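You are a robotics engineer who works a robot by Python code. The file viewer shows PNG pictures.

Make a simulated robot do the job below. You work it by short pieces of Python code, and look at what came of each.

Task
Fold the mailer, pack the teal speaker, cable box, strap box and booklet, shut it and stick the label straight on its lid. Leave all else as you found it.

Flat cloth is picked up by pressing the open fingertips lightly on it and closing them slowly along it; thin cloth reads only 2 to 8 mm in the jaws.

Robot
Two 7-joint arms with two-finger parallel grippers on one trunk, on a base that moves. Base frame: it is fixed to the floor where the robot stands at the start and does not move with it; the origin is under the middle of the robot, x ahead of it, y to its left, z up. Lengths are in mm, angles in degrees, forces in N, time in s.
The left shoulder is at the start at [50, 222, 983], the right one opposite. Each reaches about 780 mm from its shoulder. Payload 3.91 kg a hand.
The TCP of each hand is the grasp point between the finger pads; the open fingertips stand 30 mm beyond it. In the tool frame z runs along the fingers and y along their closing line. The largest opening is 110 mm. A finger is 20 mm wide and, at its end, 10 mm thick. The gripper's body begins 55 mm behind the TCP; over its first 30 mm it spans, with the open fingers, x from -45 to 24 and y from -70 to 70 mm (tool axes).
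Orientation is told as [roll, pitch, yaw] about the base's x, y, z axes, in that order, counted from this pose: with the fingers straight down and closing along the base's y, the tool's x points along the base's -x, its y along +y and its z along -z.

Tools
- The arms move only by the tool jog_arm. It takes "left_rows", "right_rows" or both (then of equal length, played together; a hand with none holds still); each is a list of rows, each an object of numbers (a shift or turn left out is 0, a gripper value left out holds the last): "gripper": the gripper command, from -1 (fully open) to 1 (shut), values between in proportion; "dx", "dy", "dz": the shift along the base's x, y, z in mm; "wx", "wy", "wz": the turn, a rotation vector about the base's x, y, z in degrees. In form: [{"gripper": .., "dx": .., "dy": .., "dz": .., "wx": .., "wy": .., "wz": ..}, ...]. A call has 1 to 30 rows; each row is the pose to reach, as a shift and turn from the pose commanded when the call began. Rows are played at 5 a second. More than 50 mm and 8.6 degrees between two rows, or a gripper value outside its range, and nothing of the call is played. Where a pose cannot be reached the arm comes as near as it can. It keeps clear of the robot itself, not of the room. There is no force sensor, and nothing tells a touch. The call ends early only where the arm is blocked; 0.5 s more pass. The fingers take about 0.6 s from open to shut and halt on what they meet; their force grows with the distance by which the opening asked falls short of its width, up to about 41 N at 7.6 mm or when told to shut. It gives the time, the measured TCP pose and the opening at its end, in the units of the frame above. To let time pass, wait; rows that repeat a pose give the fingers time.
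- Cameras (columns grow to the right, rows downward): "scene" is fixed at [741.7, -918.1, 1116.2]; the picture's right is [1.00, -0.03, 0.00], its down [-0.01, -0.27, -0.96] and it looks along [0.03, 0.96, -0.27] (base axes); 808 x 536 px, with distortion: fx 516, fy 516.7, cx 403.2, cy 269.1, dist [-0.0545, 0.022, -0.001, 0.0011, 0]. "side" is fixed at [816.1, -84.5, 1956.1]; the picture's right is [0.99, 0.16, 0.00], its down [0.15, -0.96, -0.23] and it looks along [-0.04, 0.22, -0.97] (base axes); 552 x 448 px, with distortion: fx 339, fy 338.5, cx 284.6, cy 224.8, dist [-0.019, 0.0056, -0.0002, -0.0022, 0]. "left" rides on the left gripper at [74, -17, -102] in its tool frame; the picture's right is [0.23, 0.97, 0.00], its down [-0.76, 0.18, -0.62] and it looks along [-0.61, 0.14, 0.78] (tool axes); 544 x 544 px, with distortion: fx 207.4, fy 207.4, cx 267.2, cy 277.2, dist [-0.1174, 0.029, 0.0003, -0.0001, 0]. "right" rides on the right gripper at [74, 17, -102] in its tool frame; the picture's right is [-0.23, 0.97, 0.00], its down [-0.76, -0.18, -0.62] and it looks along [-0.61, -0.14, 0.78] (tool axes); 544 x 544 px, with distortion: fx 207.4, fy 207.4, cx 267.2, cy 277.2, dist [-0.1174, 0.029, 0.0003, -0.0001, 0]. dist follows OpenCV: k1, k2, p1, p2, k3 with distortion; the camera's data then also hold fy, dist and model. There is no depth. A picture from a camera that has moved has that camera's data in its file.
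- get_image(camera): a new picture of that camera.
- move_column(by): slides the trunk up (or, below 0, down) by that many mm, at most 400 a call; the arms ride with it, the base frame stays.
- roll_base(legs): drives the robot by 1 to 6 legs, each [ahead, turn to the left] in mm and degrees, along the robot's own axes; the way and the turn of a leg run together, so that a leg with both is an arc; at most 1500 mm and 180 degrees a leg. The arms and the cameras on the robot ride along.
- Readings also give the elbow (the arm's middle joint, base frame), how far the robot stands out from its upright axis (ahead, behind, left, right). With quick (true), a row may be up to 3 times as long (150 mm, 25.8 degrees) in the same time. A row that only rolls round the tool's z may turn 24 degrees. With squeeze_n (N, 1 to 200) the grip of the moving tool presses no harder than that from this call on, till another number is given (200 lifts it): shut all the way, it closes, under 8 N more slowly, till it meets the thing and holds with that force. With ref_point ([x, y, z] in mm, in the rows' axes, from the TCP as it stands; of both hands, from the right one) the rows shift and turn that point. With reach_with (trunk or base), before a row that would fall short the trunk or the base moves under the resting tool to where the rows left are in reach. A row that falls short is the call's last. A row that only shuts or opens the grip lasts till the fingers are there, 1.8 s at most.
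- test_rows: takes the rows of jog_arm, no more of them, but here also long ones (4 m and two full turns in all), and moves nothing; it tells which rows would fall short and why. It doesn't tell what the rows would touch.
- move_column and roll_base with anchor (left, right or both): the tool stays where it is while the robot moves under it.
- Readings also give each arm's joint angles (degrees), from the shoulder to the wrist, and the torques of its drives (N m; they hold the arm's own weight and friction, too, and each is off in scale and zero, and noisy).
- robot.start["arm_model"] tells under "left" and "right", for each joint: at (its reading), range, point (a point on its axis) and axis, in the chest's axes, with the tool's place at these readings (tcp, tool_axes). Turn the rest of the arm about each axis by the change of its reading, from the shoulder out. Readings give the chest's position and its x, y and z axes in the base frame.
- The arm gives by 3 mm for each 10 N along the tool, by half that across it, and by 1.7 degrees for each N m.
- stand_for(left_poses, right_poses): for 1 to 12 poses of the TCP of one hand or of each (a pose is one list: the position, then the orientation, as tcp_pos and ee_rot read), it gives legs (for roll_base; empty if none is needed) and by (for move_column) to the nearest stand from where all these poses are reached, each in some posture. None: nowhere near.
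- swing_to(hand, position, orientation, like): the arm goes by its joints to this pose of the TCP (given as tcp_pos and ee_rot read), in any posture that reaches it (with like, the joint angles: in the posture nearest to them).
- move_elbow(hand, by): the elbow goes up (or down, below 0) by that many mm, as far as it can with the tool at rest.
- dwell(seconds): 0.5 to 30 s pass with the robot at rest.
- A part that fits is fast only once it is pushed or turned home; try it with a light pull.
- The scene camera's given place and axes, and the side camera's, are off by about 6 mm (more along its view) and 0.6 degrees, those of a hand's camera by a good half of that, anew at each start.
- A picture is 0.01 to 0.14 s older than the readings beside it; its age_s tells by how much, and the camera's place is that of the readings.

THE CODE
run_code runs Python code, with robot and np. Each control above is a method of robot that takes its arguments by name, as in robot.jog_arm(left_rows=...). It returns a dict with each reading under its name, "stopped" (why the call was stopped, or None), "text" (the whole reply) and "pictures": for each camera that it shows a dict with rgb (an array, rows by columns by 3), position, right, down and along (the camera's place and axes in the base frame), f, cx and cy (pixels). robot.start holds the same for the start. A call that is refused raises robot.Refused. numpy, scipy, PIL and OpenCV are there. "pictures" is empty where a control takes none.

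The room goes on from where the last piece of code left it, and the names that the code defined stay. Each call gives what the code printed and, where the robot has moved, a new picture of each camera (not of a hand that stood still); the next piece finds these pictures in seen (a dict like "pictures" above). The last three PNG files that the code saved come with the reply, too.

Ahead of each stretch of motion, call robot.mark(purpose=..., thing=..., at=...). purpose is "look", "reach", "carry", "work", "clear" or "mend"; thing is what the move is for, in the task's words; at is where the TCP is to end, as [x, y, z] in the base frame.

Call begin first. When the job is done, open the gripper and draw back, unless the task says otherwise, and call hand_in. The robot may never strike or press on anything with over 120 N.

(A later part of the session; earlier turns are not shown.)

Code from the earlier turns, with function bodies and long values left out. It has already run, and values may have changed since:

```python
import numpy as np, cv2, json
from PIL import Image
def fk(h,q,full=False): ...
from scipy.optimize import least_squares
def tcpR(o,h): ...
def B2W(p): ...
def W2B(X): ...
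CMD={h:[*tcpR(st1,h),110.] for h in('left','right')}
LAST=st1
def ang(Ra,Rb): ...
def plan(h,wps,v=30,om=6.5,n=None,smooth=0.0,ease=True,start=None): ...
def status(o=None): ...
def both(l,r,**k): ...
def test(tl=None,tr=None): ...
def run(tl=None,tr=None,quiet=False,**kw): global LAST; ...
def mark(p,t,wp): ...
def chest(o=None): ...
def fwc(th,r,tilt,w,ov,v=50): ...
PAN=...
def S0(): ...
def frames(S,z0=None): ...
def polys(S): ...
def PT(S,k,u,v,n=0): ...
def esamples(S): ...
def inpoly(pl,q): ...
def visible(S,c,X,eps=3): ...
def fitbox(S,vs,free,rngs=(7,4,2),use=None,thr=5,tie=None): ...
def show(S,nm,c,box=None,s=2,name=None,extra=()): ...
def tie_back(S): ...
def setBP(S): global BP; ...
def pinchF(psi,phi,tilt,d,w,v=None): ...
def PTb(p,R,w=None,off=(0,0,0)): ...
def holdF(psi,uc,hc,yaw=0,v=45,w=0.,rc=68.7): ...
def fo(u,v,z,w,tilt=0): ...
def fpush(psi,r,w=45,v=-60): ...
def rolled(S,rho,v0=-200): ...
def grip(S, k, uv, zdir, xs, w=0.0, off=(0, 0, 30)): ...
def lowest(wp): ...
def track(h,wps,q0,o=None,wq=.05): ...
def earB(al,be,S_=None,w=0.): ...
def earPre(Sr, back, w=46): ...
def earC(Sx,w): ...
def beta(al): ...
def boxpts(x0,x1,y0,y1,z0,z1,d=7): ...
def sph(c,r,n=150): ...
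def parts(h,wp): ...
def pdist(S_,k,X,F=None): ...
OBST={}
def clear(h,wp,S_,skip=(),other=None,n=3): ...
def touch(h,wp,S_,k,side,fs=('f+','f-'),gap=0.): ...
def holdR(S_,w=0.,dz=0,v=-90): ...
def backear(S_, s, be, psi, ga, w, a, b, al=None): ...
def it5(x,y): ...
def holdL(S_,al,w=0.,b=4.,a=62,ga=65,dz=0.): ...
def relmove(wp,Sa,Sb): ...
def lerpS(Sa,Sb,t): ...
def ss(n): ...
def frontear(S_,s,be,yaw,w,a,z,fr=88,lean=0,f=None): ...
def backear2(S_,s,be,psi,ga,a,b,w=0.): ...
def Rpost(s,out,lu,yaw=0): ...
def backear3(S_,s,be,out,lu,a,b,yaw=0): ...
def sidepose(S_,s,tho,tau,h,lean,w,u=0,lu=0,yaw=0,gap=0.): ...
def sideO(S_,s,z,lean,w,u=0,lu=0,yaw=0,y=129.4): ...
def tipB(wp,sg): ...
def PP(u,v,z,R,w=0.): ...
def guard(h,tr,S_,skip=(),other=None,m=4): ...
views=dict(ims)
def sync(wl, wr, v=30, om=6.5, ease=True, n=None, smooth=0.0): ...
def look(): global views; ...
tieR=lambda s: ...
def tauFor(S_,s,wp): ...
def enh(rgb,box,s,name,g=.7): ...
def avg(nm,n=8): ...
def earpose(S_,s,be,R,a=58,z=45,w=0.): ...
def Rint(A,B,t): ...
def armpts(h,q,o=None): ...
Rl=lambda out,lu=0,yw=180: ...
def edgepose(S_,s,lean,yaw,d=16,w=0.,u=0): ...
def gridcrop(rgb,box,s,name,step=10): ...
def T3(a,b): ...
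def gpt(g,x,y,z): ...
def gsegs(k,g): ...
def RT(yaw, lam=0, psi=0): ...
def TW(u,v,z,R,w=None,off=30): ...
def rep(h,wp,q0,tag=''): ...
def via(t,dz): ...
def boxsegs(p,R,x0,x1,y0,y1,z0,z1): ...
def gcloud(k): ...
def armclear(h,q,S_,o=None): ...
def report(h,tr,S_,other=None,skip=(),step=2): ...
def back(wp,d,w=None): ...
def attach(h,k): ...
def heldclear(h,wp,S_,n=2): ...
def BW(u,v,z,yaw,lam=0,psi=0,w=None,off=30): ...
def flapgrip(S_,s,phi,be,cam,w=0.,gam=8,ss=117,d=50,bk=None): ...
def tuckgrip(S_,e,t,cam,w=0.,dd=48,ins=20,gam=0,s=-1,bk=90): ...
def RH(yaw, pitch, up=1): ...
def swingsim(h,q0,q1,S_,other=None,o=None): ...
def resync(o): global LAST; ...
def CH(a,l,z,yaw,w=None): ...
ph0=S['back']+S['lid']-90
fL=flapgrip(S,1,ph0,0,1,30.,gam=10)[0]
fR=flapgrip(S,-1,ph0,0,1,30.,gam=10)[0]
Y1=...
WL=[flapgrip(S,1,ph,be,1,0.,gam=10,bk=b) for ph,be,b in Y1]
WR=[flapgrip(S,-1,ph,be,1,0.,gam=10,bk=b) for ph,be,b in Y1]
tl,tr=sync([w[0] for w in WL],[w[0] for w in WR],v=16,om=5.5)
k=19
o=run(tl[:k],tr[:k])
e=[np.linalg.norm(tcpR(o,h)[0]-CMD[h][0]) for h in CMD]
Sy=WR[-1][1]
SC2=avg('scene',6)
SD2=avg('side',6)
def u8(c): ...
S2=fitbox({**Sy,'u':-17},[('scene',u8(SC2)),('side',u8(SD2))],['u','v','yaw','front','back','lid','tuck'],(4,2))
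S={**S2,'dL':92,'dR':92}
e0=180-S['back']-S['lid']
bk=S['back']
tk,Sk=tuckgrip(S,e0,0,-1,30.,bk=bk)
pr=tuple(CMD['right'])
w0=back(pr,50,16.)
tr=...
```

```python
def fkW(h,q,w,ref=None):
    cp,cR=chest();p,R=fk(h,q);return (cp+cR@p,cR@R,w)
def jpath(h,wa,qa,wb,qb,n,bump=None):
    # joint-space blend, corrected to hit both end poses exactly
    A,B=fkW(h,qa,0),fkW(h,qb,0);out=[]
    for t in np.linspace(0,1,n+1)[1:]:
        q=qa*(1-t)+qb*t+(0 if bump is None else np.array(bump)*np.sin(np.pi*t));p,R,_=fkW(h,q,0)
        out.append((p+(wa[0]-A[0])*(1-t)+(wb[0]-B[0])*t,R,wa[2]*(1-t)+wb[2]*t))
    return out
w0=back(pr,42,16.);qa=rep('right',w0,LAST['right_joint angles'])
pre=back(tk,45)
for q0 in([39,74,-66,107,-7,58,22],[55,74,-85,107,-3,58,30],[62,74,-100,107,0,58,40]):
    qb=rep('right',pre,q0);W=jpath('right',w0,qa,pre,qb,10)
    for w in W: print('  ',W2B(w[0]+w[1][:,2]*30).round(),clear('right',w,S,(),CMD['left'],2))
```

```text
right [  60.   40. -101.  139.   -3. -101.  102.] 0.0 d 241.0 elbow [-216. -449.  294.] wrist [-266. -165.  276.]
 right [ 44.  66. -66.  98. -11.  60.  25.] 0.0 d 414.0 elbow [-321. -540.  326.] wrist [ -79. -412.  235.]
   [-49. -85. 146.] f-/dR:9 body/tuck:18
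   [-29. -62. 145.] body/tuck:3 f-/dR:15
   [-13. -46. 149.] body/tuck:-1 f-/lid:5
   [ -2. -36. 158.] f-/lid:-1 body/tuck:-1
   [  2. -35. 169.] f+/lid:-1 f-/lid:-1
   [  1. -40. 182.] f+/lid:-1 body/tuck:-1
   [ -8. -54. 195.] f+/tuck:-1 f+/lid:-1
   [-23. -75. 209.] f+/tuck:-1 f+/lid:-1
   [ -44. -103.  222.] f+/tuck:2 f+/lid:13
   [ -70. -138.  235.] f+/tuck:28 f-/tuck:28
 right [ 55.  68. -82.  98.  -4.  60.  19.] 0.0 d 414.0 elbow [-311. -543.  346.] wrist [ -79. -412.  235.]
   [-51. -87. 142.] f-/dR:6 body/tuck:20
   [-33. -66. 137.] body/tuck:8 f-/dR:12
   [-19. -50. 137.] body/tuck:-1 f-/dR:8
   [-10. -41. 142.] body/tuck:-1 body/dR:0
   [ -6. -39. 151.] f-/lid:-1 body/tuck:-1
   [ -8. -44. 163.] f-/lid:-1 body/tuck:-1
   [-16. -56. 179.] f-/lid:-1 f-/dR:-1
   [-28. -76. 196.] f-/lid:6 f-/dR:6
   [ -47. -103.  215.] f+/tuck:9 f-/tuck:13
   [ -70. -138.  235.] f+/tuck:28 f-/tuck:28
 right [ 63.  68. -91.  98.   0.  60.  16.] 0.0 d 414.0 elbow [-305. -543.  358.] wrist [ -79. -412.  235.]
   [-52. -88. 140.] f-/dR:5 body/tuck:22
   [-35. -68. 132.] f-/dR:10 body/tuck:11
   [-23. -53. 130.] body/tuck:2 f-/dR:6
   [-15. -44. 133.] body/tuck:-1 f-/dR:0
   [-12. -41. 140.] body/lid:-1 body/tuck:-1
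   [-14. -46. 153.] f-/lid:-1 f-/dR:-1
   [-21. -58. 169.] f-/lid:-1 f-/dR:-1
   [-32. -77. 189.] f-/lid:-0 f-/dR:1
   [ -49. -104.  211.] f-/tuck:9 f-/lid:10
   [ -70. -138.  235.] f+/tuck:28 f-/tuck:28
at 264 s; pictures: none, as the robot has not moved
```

```python
from scipy.interpolate import CubicSpline
def wpath(h,wa,qa,wb,qb,mids,n):
    cp,cR=chest();tipof=lambda w:w[0]+w[1][:,2]*30
    pts=np.array([tipof(wa)]+list(mids)+[tipof(wb)]);sp=CubicSpline(np.linspace(0,1,len(pts)),pts,bc_type='natural');out=[];Q=[];q=qa.copy()
    for t in np.linspace(0,1,n+1)[1:]:
        ql=qa*(1-t)+qb*t
        def f(x):
            p,R=fk(h,np.r_[x,ql[4:]]);return np.r_[cp+cR@(p+R[:,2]*30)-sp(t),(x-ql[:4])*[.05,.05,.3,.05]]
        q=np.r_[least_squares(f,q[:4]).x,ql[4:]];out.append(fkW(h,q,wa[2]*(1-t)+wb[2]*t));Q.append(q)
    out[-1]=wb;return out,Q
qb=rep('right',pre,[55,74,-85,107,-3,58,30])
W,Q=wpath('right',w0,qa,pre,qb,[B2W([-78,-150,165]),B2W([-72,-168,205])],12)
for w,q in zip(W,Q): print(W2B(w[0]+w[1][:,2]*30).round(),q.round(),clear('right',w,S,(),CMD['left'],2),armclear('right',q,S))
tr=plan('right',[w0]+W,v=26,om=6.5);print(len(tr))
T2=[tuckgrip(S,e,t,-1,0.,bk=bk) for e,t in((e0,0),(e0-.5,25),(e0-2.5,50),(e0-6,75),(35,97))]
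for x in track('right',tr[::2]+[tr[-1]]+[w[0] for w in T2],LAST['right_joint angles']): print(x[0],x[1])
test(None,tr);test(None,tr[1::2]+[tr[-1]]+[w[0] for w in T2]);
```

```text
right [ 55.  68. -82.  98.  -4.  60.  19.] 0.0 d 414.0 elbow [-311. -543.  346.] wrist [ -79. -412.  235.]
[ -74. -123.  154.] [ 59.  50. -99. 143.  -3. -87.  95.] f+/dR:18 f-/dR:22 arm/tuck:121
[ -76. -132.  156.] [ 58.  59. -98. 144.  -3. -74.  88.] f+/dR:23 f-/dR:30 arm/tuck:129
[ -78. -141.  159.] [ 57.  67. -96. 145.  -3. -60.  81.] f+/dR:29 f-/dR:38 arm/tuck:140
[ -78. -150.  165.] [ 56.  74. -94. 144.  -3. -47.  74.] f+/dR:37 f-/dR:45 arm/tuck:153
[ -77. -158.  173.] [ 56.  80. -93. 142.  -3. -34.  68.] f+/dR:45 f-/dR:52 arm/tuck:166
[ -76. -164.  184.] [ 56.  84. -91. 139.  -3. -20.  61.] f+/dR:53 f+/tuck:54 arm/tuck:180
[ -74. -168.  195.] [ 56.  87. -90. 135.  -3.  -7.  54.] f+/tuck:53 f-/tuck:58 arm/disp:176
[ -72. -168.  205.] [ 56.  87. -88. 130.  -4.   6.  47.] f+/tuck:51 f-/tuck:55 arm/disp:168
[ -71. -164.  214.] [ 56.  85. -86. 124.  -4.  20.  40.] f+/tuck:48 f-/tuck:50 arm/disp:157
[ -70. -157.  222.] [ 56.  81. -85. 116.  -4.  33.  33.] f+/tuck:42 f-/tuck:43 arm/disp:144
[ -70. -148.  229.] [ 56.  75. -83. 107.  -4.  46.  26.] f-/tuck:35 f+/tuck:35 arm/disp:130
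[ -70. -138.  235.] [ 55.  68. -82.  98.  -4.  60.  19.] f+/tuck:28 f-/tuck:28 arm/disp:113
23
[  60.   40. -101.  133.   -3.  -93.  102.] 0.0
[  60.   42. -101.  141.   -3.  -97.  101.] 0.0
[  64.   56. -105.  143.   -4.  -76.   93.] 6.0
[  68.   69. -108.  143.   -6.  -53.   84.] 6.8
[  71.   79. -109.  142.   -7.  -35.   73.] 0.0
[  74.   85. -109.  138.   -8.  -18.   65.] 0.0
[ 66.  87. -99. 133. -18.  -2.  66.] 0.5
[ 62.  87. -93. 127.  -1.  13.  41.] 0.2
[ 61.  83. -91. 119.  -1.  27.  34.] 0.0
[ 61.  78. -90. 111.  -1.  41.  27.] 0.0
[ 60.  71. -88. 103.  -1.  53.  20.] 0.0
[ 60.  68. -87.  98.  -1.  60.  17.] 0.0
[ 60.  68. -87.  98.  -1.  60.  17.] 0.0
[ 60.  63. -87. 102.  -1.  52.  17.] 0.0
[ 53.  63. -82. 102.  -4.  52.  -9.] 0.0
[ 45.  62. -77.  99.  -8.  53. -37.] 0.0
[ 38.  58. -71.  94. -12.  56. -66.] 0.0
[ 34.  53. -66.  88. -16.  59. -90.] 0.0
TEST right hand would fall short: row 5, 6, 7, 8 (row 5: joint 4 at its end (1 is at the shoulder); short by 4.0 mm and 2.0 degrees; another posture of the arm reaches the last pose; with reach_with the robot looks for a place from which the rows are in reach)
TEST right hand would fall short: row 3, 4 (row 3: joint 4 at its end (1 is at the shoulder); short by 13.0 mm and 8.0 degrees; another posture of the arm reaches the last pose; with reach_with the robot looks for a place from which the rows are in reach)
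at 264 s; pictures: scene, side
```

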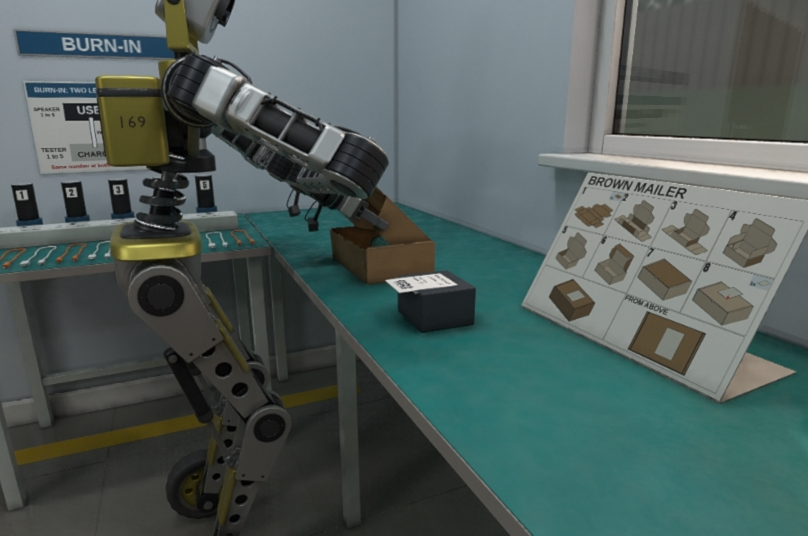

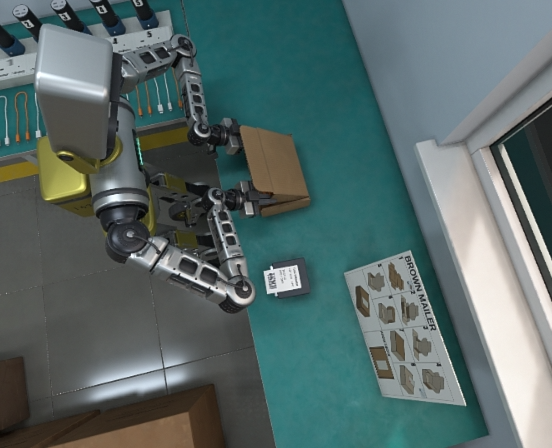

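```python
import inspect
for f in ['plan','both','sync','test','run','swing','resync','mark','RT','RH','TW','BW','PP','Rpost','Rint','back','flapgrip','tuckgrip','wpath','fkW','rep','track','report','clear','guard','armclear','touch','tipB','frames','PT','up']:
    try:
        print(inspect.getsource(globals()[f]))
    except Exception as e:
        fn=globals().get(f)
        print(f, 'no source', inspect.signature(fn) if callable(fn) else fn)
print(S, bk, e0)
print(OBST)
views=look()
```

```text
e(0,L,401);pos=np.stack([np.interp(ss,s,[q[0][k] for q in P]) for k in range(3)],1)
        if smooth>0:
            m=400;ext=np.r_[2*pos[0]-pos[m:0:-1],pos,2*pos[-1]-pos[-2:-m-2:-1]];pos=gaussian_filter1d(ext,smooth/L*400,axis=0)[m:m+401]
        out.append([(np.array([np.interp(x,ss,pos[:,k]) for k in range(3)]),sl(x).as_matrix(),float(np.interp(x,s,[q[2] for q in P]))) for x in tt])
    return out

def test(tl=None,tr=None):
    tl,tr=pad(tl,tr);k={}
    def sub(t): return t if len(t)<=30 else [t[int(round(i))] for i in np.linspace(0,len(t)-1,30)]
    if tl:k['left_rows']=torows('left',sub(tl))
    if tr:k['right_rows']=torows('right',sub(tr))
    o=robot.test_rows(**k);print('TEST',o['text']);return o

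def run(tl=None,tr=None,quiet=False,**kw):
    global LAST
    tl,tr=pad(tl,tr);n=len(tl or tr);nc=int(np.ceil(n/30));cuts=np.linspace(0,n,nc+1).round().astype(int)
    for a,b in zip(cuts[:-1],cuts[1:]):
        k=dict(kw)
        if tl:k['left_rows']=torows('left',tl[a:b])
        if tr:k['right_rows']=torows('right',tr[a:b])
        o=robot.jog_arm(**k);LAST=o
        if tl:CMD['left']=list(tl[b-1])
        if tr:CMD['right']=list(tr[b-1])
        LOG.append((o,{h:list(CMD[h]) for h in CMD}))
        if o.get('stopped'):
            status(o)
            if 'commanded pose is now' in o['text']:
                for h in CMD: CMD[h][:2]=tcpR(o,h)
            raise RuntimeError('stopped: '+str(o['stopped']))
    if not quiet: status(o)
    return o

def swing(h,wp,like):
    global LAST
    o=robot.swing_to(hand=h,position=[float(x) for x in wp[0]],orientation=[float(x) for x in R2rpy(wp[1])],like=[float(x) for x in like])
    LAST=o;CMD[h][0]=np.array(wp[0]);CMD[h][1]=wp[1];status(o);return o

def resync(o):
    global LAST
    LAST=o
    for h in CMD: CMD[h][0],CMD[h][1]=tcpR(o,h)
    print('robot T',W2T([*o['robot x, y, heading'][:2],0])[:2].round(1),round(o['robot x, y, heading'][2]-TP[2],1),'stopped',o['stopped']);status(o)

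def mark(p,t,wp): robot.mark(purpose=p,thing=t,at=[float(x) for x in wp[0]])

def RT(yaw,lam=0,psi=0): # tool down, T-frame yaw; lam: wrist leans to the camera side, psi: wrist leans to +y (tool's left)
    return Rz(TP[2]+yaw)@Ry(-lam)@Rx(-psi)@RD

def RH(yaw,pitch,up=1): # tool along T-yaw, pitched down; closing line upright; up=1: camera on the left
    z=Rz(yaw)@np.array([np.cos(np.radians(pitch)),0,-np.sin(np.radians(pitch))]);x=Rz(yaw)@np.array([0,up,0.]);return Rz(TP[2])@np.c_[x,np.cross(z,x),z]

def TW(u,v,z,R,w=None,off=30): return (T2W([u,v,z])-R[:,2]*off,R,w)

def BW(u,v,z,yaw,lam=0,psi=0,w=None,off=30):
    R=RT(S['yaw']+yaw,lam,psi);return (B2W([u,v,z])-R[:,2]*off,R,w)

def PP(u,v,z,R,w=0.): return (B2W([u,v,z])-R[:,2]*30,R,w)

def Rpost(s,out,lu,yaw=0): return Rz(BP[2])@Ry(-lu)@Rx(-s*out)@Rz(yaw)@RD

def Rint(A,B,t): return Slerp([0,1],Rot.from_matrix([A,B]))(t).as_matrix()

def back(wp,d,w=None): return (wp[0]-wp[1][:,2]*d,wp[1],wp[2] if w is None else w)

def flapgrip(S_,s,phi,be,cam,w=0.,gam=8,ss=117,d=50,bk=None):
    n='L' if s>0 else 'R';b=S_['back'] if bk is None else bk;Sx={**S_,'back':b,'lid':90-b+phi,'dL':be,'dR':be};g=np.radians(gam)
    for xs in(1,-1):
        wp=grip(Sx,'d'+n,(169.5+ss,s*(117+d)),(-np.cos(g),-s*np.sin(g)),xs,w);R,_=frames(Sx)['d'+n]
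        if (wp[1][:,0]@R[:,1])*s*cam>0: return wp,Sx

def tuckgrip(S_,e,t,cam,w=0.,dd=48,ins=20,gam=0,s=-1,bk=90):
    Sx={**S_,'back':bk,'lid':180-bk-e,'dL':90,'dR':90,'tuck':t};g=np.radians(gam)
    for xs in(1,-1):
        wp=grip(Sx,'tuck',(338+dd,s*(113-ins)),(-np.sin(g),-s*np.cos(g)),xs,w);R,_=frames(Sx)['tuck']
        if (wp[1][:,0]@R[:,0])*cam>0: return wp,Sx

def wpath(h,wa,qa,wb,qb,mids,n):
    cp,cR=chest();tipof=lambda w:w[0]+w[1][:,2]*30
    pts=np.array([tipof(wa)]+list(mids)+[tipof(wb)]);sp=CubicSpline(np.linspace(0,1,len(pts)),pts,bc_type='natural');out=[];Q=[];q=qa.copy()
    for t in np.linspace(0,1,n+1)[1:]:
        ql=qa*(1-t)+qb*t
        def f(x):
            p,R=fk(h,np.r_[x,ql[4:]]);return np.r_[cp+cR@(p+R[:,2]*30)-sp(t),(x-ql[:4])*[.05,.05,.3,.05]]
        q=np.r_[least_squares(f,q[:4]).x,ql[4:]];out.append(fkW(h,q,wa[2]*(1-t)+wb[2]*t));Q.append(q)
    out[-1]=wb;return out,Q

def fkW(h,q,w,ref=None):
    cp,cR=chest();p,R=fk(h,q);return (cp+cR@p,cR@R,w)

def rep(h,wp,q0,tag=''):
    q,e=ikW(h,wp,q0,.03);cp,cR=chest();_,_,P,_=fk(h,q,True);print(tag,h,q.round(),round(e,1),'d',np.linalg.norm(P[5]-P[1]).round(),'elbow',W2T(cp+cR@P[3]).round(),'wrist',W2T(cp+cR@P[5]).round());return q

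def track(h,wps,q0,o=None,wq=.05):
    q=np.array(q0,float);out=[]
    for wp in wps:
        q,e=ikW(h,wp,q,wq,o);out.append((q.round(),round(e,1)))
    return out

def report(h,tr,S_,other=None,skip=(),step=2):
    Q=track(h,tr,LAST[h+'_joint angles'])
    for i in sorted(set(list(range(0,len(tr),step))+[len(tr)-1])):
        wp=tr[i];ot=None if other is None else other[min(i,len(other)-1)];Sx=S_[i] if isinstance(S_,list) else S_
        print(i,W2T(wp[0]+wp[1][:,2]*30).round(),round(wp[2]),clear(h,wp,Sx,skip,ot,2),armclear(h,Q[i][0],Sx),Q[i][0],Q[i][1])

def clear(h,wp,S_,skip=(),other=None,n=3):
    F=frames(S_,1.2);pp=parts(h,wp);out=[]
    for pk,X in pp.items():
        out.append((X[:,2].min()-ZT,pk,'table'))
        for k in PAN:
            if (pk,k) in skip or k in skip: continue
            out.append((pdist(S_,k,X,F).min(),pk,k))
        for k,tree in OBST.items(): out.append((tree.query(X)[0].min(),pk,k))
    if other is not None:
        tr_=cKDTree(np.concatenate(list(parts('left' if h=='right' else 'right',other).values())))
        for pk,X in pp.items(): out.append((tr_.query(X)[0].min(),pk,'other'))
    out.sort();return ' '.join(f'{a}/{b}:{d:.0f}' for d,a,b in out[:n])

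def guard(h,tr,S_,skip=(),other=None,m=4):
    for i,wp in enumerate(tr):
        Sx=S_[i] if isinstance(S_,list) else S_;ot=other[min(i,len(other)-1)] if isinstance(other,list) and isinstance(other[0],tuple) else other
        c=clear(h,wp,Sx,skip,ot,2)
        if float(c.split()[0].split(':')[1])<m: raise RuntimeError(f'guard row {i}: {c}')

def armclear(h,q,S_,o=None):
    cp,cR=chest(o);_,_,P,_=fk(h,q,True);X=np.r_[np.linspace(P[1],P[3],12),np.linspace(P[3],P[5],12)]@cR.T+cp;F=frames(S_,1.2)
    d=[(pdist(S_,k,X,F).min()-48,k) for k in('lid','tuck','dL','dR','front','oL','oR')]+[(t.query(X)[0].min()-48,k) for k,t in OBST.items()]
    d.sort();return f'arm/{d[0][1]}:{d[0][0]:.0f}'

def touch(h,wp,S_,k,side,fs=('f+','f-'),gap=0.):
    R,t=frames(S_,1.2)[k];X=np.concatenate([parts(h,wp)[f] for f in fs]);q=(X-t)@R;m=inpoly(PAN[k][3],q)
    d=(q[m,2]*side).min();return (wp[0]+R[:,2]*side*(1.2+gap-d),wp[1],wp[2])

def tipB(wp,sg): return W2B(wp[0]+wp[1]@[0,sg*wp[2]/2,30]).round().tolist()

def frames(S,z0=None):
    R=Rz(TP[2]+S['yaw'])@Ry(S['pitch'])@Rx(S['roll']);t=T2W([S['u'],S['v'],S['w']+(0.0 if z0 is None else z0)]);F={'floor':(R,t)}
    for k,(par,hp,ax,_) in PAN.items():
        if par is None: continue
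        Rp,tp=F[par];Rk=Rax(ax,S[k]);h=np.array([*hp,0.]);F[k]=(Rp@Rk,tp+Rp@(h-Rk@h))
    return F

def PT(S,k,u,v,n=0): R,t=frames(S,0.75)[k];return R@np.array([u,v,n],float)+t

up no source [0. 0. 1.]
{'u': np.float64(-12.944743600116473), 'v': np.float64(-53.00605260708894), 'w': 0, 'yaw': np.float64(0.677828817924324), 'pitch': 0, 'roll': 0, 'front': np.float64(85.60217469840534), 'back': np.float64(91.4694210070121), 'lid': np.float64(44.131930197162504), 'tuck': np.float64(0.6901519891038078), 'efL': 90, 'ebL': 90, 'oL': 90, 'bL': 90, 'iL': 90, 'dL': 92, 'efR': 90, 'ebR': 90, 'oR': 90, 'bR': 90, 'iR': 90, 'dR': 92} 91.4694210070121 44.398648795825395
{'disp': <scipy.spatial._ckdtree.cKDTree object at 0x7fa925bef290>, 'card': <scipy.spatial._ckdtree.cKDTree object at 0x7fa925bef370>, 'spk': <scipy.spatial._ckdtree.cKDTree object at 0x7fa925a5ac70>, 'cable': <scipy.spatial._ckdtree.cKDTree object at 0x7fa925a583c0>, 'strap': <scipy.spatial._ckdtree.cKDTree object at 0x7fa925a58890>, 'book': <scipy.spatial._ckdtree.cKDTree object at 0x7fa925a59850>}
at 264 s; pictures: none, as the robot has not moved
```

```python
print(list(views.keys()))
for k,v in PAN.items(): print(k,v[0],v[1],v[2],np.round(np.array(v[3])).tolist())
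```

```text
['scene', 'side', 'left', 'right']
floor None None None [[-87.0, -128.0], [87.0, -128.0], [87.0, 128.0], [-87.0, 128.0]]
front floor (-86.7, 0) (0, 1, 0) [[-87.0, -125.0], [-87.0, 125.0], [-170.0, 125.0], [-170.0, 10.0], [-163.0, 7.0], [-160.0, 0.0], [-163.0, -7.0], [-170.0, -10.0], [-170.0, -125.0]]
back floor (86.7, 0) (0, -1, 0) [[87.0, -125.0], [170.0, -125.0], [170.0, 125.0], [87.0, 125.0]]
lid back (169.5, 0) (0, -1, 0) [[170.0, -117.0], [338.0, -117.0], [338.0, 117.0], [170.0, 117.0]]
tuck lid (338.0, 0) (0, -1, 0) [[338.0, -113.0], [399.0, -113.0], [411.0, -108.0], [416.0, -96.0], [416.0, 96.0], [411.0, 108.0], [399.0, 113.0], [338.0, 113.0]]
efL front (0, 124.7) (1, 0, 0) [[-90.0, 125.0], [-90.0, 204.0], [-93.0, 207.0], [-152.0, 207.0], [-164.0, 182.0], [-168.0, 125.0]]
ebL back (0, 124.7) (1, 0, 0) [[90.0, 125.0], [90.0, 204.0], [93.0, 207.0], [152.0, 207.0], [164.0, 182.0], [168.0, 125.0]]
oL floor (0, 128.0) (1, 0, 0) [[-88.0, 128.0], [88.0, 128.0], [88.0, 211.0], [-88.0, 211.0]]
bL oL (0, 211) (1, 0, 0) [[-84.0, 211.0], [84.0, 211.0], [84.0, 218.0], [-84.0, 218.0]]
iL bL (0, 217.7) (1, 0, 0) [[-84.0, 218.0], [84.0, 218.0], [81.0, 299.0], [-81.0, 299.0]]
dL lid (0, 117.0) (1, 0, 0) [[172.0, 117.0], [174.0, 126.0], [180.0, 141.0], [192.0, 156.0], [212.0, 174.0], [243.0, 192.0], [306.0, 192.0], [333.0, 117.0]]
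efR front (0, -124.7) (-1, 0, 0) [[-90.0, -125.0], [-90.0, -204.0], [-93.0, -207.0], [-152.0, -207.0], [-164.0, -182.0], [-168.0, -125.0]]
ebR back (0, -124.7) (-1, 0, 0) [[90.0, -125.0], [90.0, -204.0], [93.0, -207.0], [152.0, -207.0], [164.0, -182.0], [168.0, -125.0]]
oR floor (0, -128.0) (-1, 0, 0) [[-88.0, -128.0], [88.0, -128.0], [88.0, -211.0], [-88.0, -211.0]]
bR oR (0, -211) (-1, 0, 0) [[-84.0, -211.0], [84.0, -211.0], [84.0, -218.0], [-84.0, -218.0]]
iR bR (0, -217.7) (-1, 0, 0) [[-84.0, -218.0], [84.0, -218.0], [81.0, -299.0], [-81.0, -299.0]]
dR lid (0, -117.0) (-1, 0, 0) [[172.0, -117.0], [174.0, -126.0], [180.0, -141.0], [192.0, -156.0], [212.0, -174.0], [243.0, -192.0], [306.0, -192.0], [333.0, -117.0]]
at 264 s; pictures: none, as the robot has not moved
```

```python
enh(views['scene']['rgb'],(200,150,600,420),3,'a.png')
enh(views['side']['rgb'],(130,130,400,380),4,'b.png')
Image.fromarray(np.concatenate([views['left']['rgb'],views['right']['rgb']],1)).save('c.png')
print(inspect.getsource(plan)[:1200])
status()
```

```text
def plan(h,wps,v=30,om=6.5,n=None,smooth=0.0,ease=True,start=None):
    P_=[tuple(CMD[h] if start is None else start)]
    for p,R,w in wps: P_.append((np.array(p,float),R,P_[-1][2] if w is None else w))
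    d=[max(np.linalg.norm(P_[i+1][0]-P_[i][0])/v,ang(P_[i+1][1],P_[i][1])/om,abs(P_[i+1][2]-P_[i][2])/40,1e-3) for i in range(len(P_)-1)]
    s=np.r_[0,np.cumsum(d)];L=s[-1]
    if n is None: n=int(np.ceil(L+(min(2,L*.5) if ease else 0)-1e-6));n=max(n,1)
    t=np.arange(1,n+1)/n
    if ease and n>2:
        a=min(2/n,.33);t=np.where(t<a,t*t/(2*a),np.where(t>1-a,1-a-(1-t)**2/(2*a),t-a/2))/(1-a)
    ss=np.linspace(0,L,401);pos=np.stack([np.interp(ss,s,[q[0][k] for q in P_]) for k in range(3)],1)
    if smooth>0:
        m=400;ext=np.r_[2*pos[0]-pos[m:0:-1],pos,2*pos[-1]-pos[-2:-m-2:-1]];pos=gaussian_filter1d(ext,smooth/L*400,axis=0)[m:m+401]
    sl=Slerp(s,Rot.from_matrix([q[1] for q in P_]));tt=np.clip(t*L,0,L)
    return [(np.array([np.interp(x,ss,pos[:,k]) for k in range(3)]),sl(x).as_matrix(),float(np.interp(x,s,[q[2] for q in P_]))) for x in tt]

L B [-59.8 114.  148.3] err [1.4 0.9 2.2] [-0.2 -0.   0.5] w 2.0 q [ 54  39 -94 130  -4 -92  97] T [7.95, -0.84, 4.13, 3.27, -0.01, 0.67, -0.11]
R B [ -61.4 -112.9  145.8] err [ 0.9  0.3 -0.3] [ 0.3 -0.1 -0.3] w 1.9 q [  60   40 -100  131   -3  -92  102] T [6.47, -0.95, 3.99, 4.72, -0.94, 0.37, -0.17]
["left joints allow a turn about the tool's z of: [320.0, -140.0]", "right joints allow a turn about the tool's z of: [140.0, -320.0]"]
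at 264 s; pictures: a.png, b.png, c.png
```

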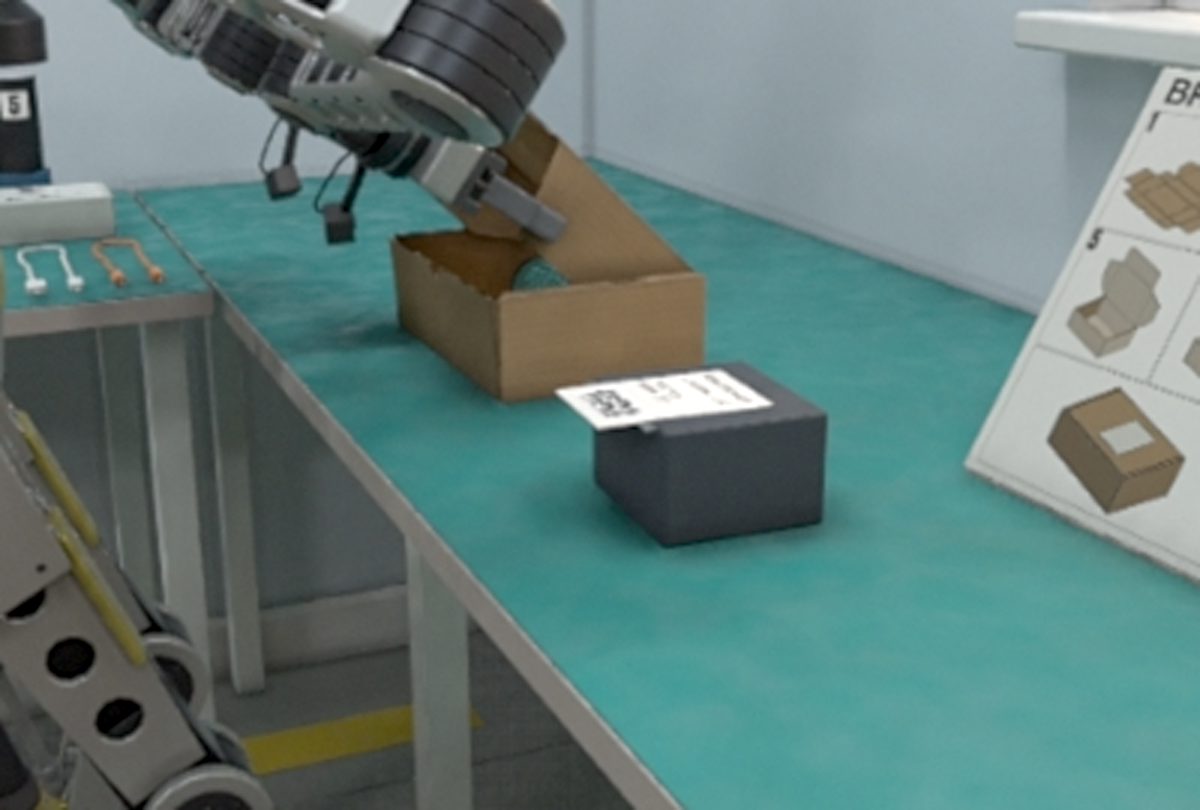

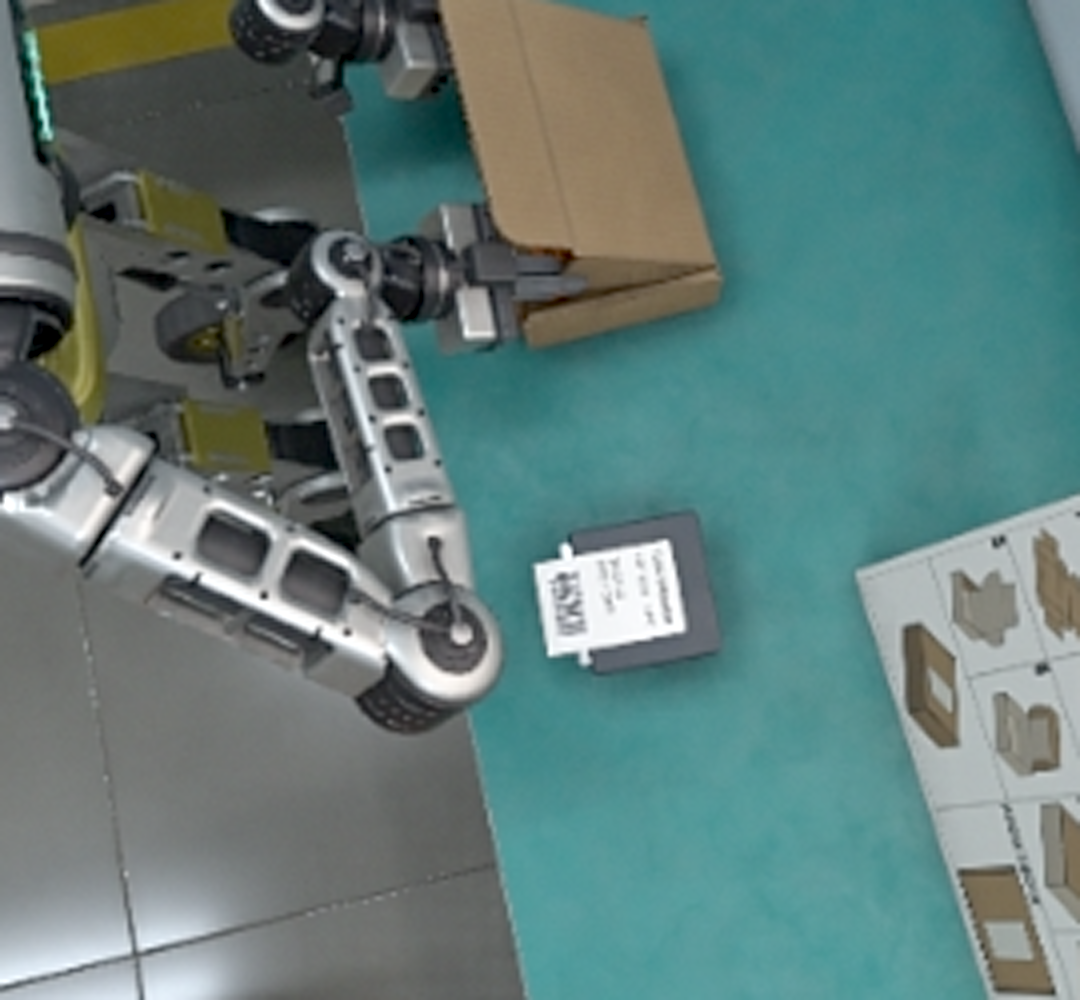

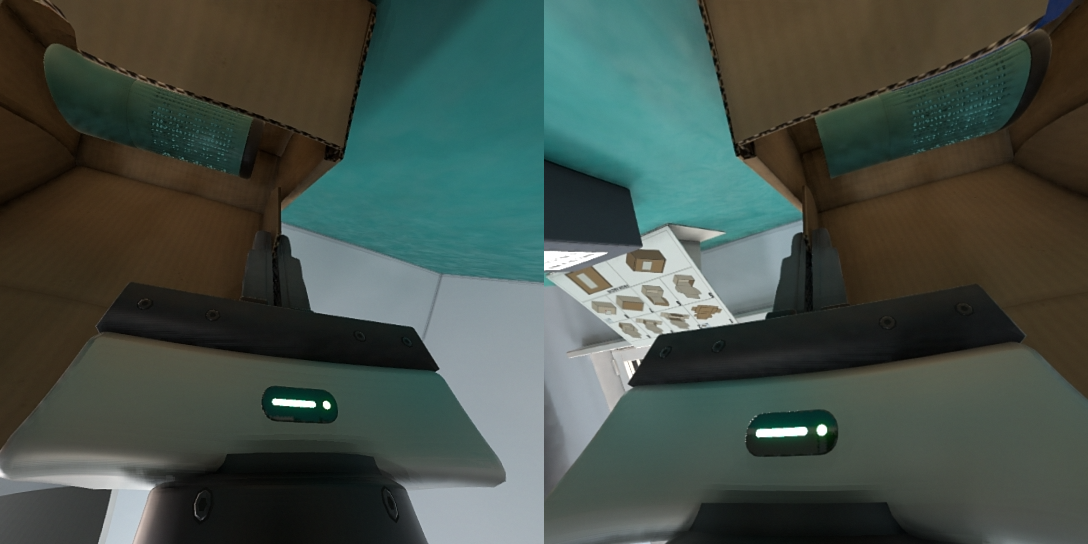

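```python
for k in ['spk','cable','strap','book']:
    X=np.array([W2B(x) for x in OBST[k].data[::7]]);print(k,X.min(0).round(),X.max(0).round())
pr=tuple(CMD['right']);pl=tuple(CMD['left'])
qr=np.array(LAST['right_joint angles'],float)
tk,_=tuckgrip(S,e0,0,-1,30.,bk=bk);pre=back(tk,45)
print('tk tip',W2B(tk[0]+tk[1][:,2]*30).round(),'pre',W2B(pre[0]+pre[1][:,2]*30).round(),'now',W2B(pr[0]+pr[1][:,2]*30).round())
qb=rep('right',pre,[55,68,-82,98,-4,60,19]);rep('right',tk,qb)
for d,mids in[(34,[(-62,-150,155),(-58,-172,198)]),(32,[(-58,-155,155),(-55,-178,198)]),(36,[(-55,-160,158),(-52,-180,200)])]:
    w0=back(pr,d,16.);qa=rep('right',w0,qr)
    W,Q=wpath('right',w0,qa,pre,qb,[B2W(m) for m in mids],12)
    for w,q in zip(W,Q): print('  ',W2B(w[0]+w[1][:,2]*30).round(),q.round(),clear('right',w,S,(),pl,2),armclear('right',q,S))
```

```text
spk [ -3. -90.   3.] [57. 88. 63.]
cable [-70.   0.   3.] [-22.  88.  20.]
strap [-71. -85.   3.] [-26. -10.  17.]
book [-75. -26.  20.] [-20.  74.  26.]
tk tip [-70. -93. 235.] pre [ -70. -138.  235.] now [ -37. -114.  129.]
 right [ 55.  68. -82.  98.  -4.  60.  19.] 0.0 d 414.0 elbow [-311. -543.  346.] wrist [ -79. -412.  235.]
 right [ 56.  63. -82. 102.  -4.  52.  20.] 0.0 d 401.0 elbow [-294. -531.  336.] wrist [ -79. -367.  235.]
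 right [  60.   40. -101.  138.   -3.  -99.  102.] 0.0 d 248.0 elbow [-217. -450.  294.] wrist [-260. -166.  271.]
   [ -65. -122.  148.] [ 59.  49. -99. 140.  -3. -86.  95.] f+/dR:7 f-/dR:15 arm/tuck:111
   [ -64. -132.  148.] [ 58.  58. -98. 141.  -3. -72.  88.] f+/dR:8 f-/dR:23 arm/tuck:117
   [ -63. -141.  150.] [ 57.  65. -96. 141.  -3. -59.  81.] f+/dR:13 f-/dR:31 arm/tuck:126
   [ -62. -150.  155.] [ 57.  72. -94. 140.  -3. -46.  74.] f+/dR:21 f-/dR:39 arm/tuck:139
   [ -60. -159.  163.] [ 56.  77. -93. 138.  -3. -33.  68.] f+/dR:30 f-/dR:47 arm/tuck:155
   [ -59. -166.  174.] [ 56.  82. -91. 135.  -3. -20.  61.] f+/dR:40 f+/lid:50 arm/disp:168
   [ -58. -171.  186.] [ 56.  85. -90. 132.  -3.  -6.  54.] f+/dR:49 f+/lid:52 arm/disp:164
   [ -58. -172.  198.] [ 57.  85. -88. 127.  -3.   7.  47.] f+/tuck:52 f+/lid:54 arm/disp:158
   [ -60. -168.  209.] [ 56.  84. -86. 121.  -3.  20.  40.] f+/tuck:49 f-/tuck:54 arm/disp:151
   [ -62. -160.  218.] [ 56.  80. -85. 114.  -4.  33.  33.] f+/tuck:43 f-/tuck:46 arm/disp:141
   [ -66. -150.  227.] [ 56.  75. -83. 107.  -4.  47.  26.] f+/tuck:36 f-/tuck:37 arm/disp:129
   [ -70. -138.  235.] [ 55.  68. -82.  98.  -4.  60.  19.] f+/tuck:28 f-/tuck:28 arm/disp:113
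 right [  60.   40. -101.  138.   -3.  -98.  102.] 0.0 d 249.0 elbow [-217. -450.  294.] wrist [-258. -166.  270.]
   [ -63. -124.  147.] [ 59.  49. -99. 140.  -3. -85.  95.] f+/dR:4 f-/dR:16 arm/tuck:109
   [ -61. -134.  147.] [ 58.  58. -98. 141.  -3. -72.  88.] f+/dR:6 f-/dR:26 arm/tuck:115
   [ -60. -145.  150.] [ 57.  65. -96. 141.  -3. -59.  81.] f+/dR:12 f-/dR:35 arm/tuck:125
   [ -58. -155.  155.] [ 57.  72. -94. 140.  -3. -46.  74.] f+/dR:22 f-/dR:44 arm/tuck:139
   [ -56. -165.  163.] [ 57.  78. -93. 138.  -3. -33.  68.] f+/dR:32 f+/lid:50 arm/tuck:156
   [ -55. -173.  174.] [ 57.  82. -91. 135.  -3. -19.  61.] f+/dR:43 f+/lid:52 arm/disp:167
   [ -54. -178.  186.] [ 57.  85. -90. 131.  -3.  -6.  54.] f+/dR:52 f+/lid:55 arm/disp:164
   [ -55. -178.  198.] [ 57.  86. -88. 126.  -3.   7.  47.] f+/tuck:56 f+/lid:58 arm/disp:159
   [ -57. -173.  209.] [ 57.  84. -86. 121.  -3.  20.  40.] f+/tuck:53 f+/lid:59 arm/disp:151
   [ -61. -164.  218.] [ 56.  81. -85. 114.  -4.  33.  33.] f+/tuck:46 f-/tuck:50 arm/disp:142
   [ -65. -152.  227.] [ 56.  75. -83. 106.  -4.  47.  26.] f+/tuck:37 f-/tuck:39 arm/disp:129
   [ -70. -138.  235.] [ 55.  68. -82.  98.  -4.  60.  19.] f+/tuck:28 f-/tuck:28 arm/disp:113
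 right [  60.   40. -101.  138.   -3.  -99.  102.] 0.0 d 246.0 elbow [-217. -450.  294.] wrist [-261. -166.  273.]
   [ -64. -126.  149.] [ 59.  50. -99. 141.  -3. -86.  95.] f+/dR:6 f-/dR:18 arm/tuck:111
   [ -61. -138.  150.] [ 59.  58. -98. 141.  -3. -73.  88.] f+/dR:7 f-/dR:29 arm/tuck:116
   [ -58. -149.  153.] [ 58.  66. -96. 141.  -3. -60.  81.] f+/dR:15 body/tuck:39 arm/tuck:126
   [ -55. -160.  158.] [ 57.  73. -94. 140.  -3. -46.  74.] f+/dR:25 f+/lid:47 arm/tuck:140
   [ -53. -169.  166.] [ 57.  78. -93. 138.  -3. -33.  68.] f+/dR:35 f+/lid:49 arm/tuck:156
   [ -51. -177.  177.] [ 57.  83. -91. 135.  -3. -20.  61.] f+/dR:45 f+/lid:51 arm/disp:169
   [ -51. -181.  189.] [ 57.  85. -90. 131.  -3.  -7.  54.] f+/dR:53 f+/lid:55 arm/disp:165
   [ -52. -180.  200.] [ 57.  86. -88. 126.  -3.   7.  47.] f+/tuck:56 f+/lid:58 arm/disp:160
   [ -55. -174.  210.] [ 57.  84. -86. 121.  -3.  20.  40.] f+/tuck:53 f+/lid:58 arm/disp:153
   [ -59. -165.  219.] [ 57.  81. -85. 114.  -4.  33.  33.] f+/tuck:46 f-/tuck:51 arm/disp:143
   [ -64. -152.  228.] [ 56.  75. -83. 106.  -4.  46.  26.] f+/tuck:37 f-/tuck:39 arm/disp:130
   [ -70. -138.  235.] [ 55.  68. -82.  98.  -4.  60.  19.] f+/tuck:28 f-/tuck:28 arm/disp:113
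at 264 s; pictures: none, as the robot has not moved
```

```python
Image.fromarray(views['side']['rgb']).resize((1104,896),Image.BICUBIC).save('a.png')
Image.fromarray(views['scene']['rgb']).resize((1616,1072),Image.BICUBIC).save('b.png')
```

```text
at 264 s; pictures: a.png, b.png
```

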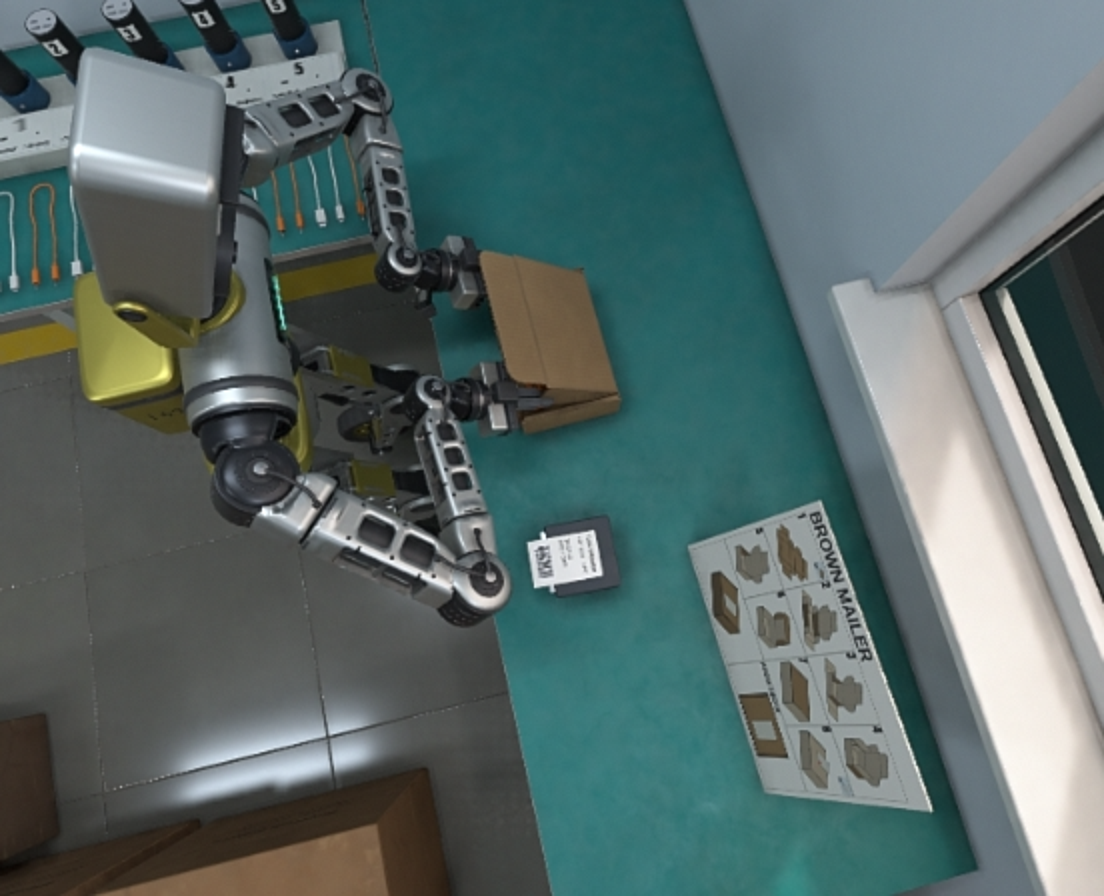

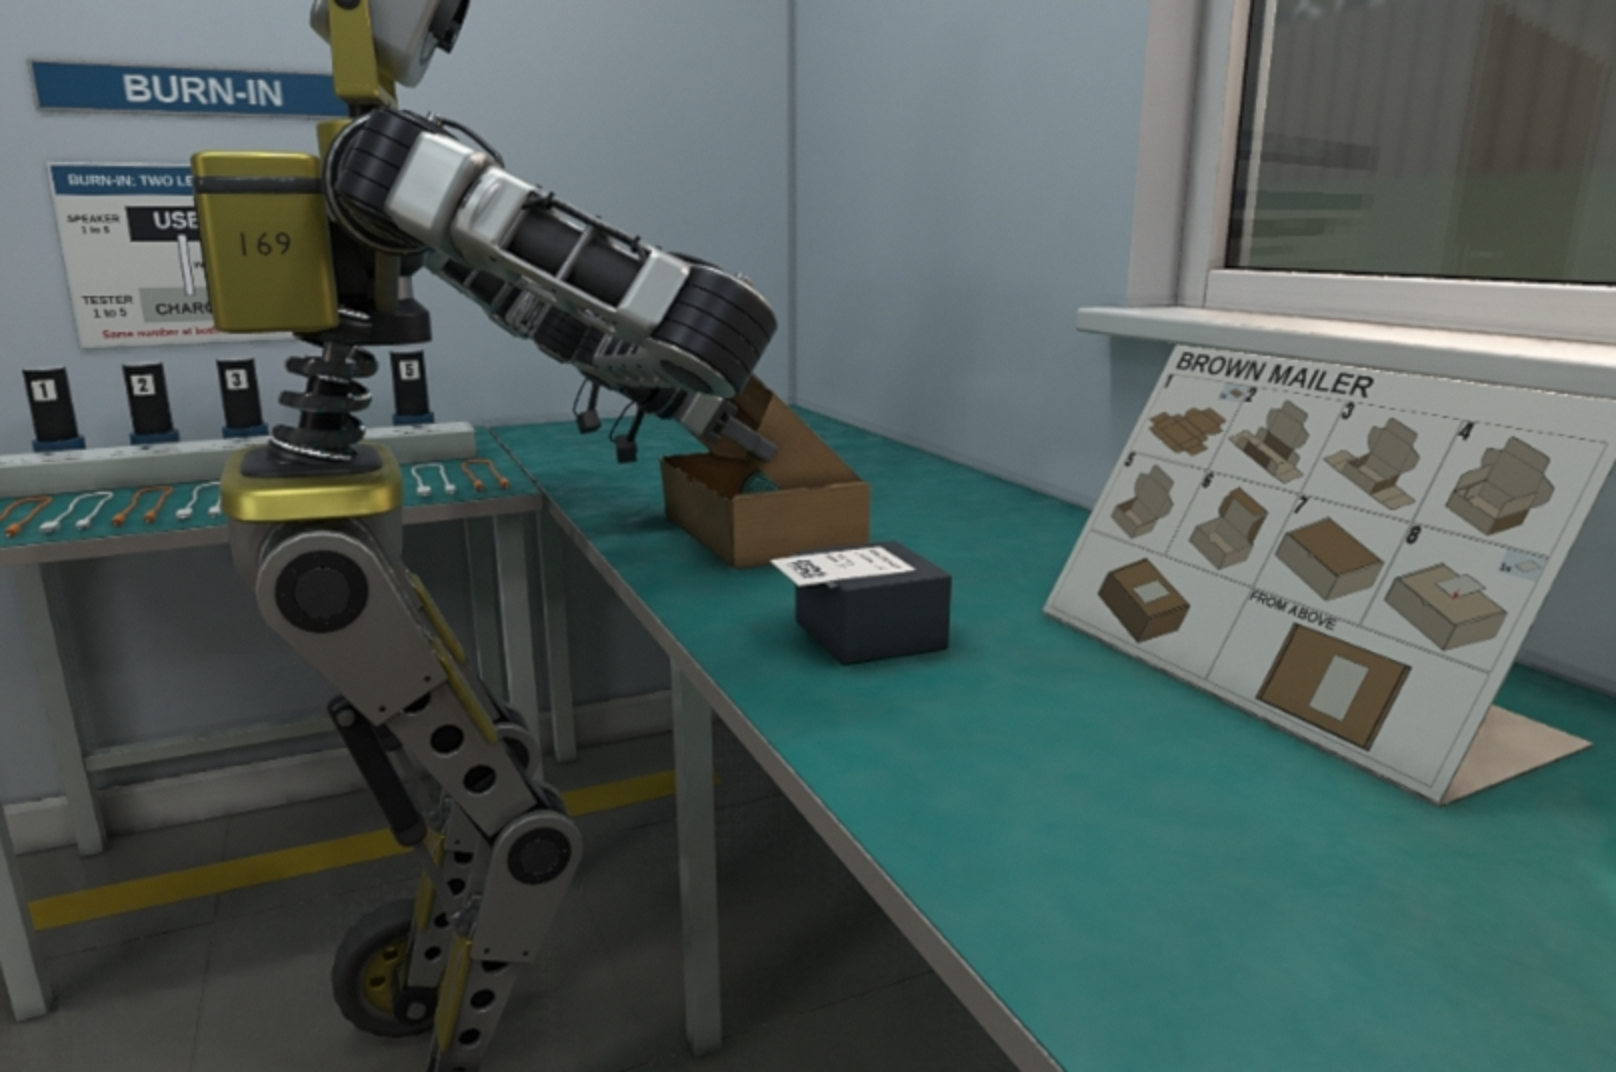

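```python
ql=np.array(LAST['left_joint angles'],float)
DD,INS=50,15
tk,_=tuckgrip(S,e0,0,-1,26.,dd=DD,ins=INS,s=1,bk=bk);pre=back(tk,38)
print('tk tip',W2B(tk[0]+tk[1][:,2]*30).round(),'pre',W2B(pre[0]+pre[1][:,2]*30).round(),'now',W2B(pl[0]+pl[1][:,2]*30).round())
qb=rep('left',pre,[55,68,-82,98,-4,60,19]);qt=rep('left',tk,qb)
w0=back(pl,33,16.);qa=rep('left',w0,ql)
W,Q=wpath('left',w0,qa,pre,qb,[B2W(m) for m in [(-56,158,158),(-52,180,200)]],12)
for w,q in zip(W,Q): print('  ',W2B(w[0]+w[1][:,2]*30).round(),q.round(),clear('left',w,S,(),pr,2),armclear('left',q,S))
trL=[(pl[0],pl[1],16.),back(pl,12,16.),w0]+W+[back(tk,20),back(tk,6),tk]
test(trL,None)
q=qt
for e,t in[(e0,0),(e0-.5,25),(e0-2.5,50),(e0-6,75),(32,98),(27,100),(22,98)]:
    wp,Sx=tuckgrip(S,e,t,-1,2.,dd=DD,ins=INS,s=1,bk=bk);Sx['dL']=Sx['dR']=88
    q=rep('left',wp,q,f'{e:.0f},{t}');print('     tip',W2B(PT(Sx,'tuck',415.5,0)).round(1),'wall',W2B(PT(Sx,'front',-170,50)).round(1),clear('left',wp,Sx,('tuck',),None,3))
```

```text
tk tip [-72.  98. 237.] pre [-72. 136. 237.] now [-36. 113. 129.]
 left [ 56.  67. -82.  99.  -4.  58.  20.] 0.0 d 411.0 elbow [-321.  435.  344.] wrist [-89. 302. 237.]
 left [ 56.  63. -82. 102.  -5.  51.  20.] 0.0 d 400.0 elbow [-306.  426.  335.] wrist [-88. 264. 237.]
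 left [ 54.  39. -95. 137.  -5. -98.  97.] 0.0 d 253.0 elbow [-239.  343.  273.] wrist [-260.   55.  271.]
   [-62. 125. 148.] [ 53.  48. -94. 139.  -5. -85.  90.] f-/dL:4 f+/dL:16 arm/tuck:111
   [-60. 136. 150.] [ 53.  57. -93. 141.  -5. -72.  84.] f-/dL:7 f+/dL:27 arm/tuck:118
   [-58. 147. 153.] [ 53.  64. -91. 140.  -5. -59.  77.] f-/dL:14 f+/dL:37 arm/tuck:128
   [-56. 158. 158.] [ 53.  71. -90. 139.  -5. -46.  71.] f-/dL:24 f+/dL:46 arm/tuck:142
   [-54. 168. 166.] [ 53.  77. -89. 137.  -5. -33.  65.] f-/dL:35 f-/lid:50 arm/tuck:158
   [-52. 176. 177.] [ 54.  81. -88. 135.  -5. -20.  58.] f-/dL:45 f-/lid:52 arm/tuck:175
   [-51. 180. 189.] [ 55.  84. -87. 131.  -4.  -7.  52.] f-/dL:53 f-/lid:55 arm/tuck:191
   [-52. 180. 200.] [ 55.  84. -86. 126.  -4.   6.  45.] f-/tuck:57 f-/lid:58 arm/tuck:203
   [-55. 174. 210.] [ 56.  83. -85. 121.  -4.  19.  39.] f-/tuck:54 f-/lid:58 arm/tuck:210
   [-59. 164. 220.] [ 56.  79. -84. 114.  -4.  32.  33.] f-/tuck:46 f+/tuck:50 arm/tuck:211
   [-65. 151. 228.] [ 56.  74. -83. 107.  -4.  45.  26.] f-/tuck:36 f+/tuck:38 arm/tuck:205
   [-72. 136. 237.] [ 56.  67. -82.  99.  -4.  58.  20.] f-/tuck:25 f+/tuck:25 arm/tuck:194
TEST every row is in reach
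44,0 left [ 56.  63. -82. 102.  -5.  51.  20.] 0.0 d 400.0 elbow [-306.  426.  335.] wrist [-88. 264. 237.]
     tip [-91.2  -0.  255.6] wall [-93.1  50.   83.8] f+/lid:39 f-/lid:39 f+/dL:44
44,25 left [ 49.  63. -77. 102.  -8.  52.  -6.] 0.0 d 399.0 elbow [-317.  425.  320.] wrist [-101.  264.  217.]
     tip [-110.2   -0.   225.5] wall [-93.1  50.   83.8] f-/lid:39 f+/lid:39 f-/dL:42
42,50 left [ 41.  61. -72. 100. -11.  53. -34.] 0.0 d 409.0 elbow [-324.  419.  300.] wrist [-107.  264.  189.]
     tip [-117.6   -0.   185.1] wall [-93.1  50.   83.8] f-/dL:30 f+/dL:39 f-/lid:39
38,75 left [ 34.  56. -66.  94. -16.  56. -63.] 0.0 d 429.0 elbow [-327.  407.  274.] wrist [-104.  264.  159.]
     tip [-109.7   -0.   142. ] wall [-93.1  50.   83.8] f-/dL:13 f+/dL:27 f+/lid:39
32,98 left [ 29.  51. -60.  86. -21.  60. -92.] 0.0 d 455.0 elbow [-327.  388.  247.] wrist [-95. 264. 128.]
     tip [-89.8  -0.  102. ] wall [-93.1  50.   83.8] f-/dL:1 f+/dL:13 f-/oL:26
27,100 left [  28.   49.  -59.   83.  -23.   62. -100.] 0.0 d 464.0 elbow [-329.  382.  238.] wrist [-97. 264. 113.]
     tip [-88.2   0.   85.9] wall [-93.1  50.   83.8] f-/dL:0 f+/dL:11 f-/oL:13
22,98 left [  26.   47.  -59.   81.  -23.   63. -104.] 0.0 d 471.0 elbow [-331.  377.  231.] wrist [-100.  264.   99.]
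     tip [-90.4  -0.   71.4] wall [-93.1  50.   83.8] f-/oL:-1 f-/bL:-1 f-/iL:1
at 264 s; pictures: scene, side
```

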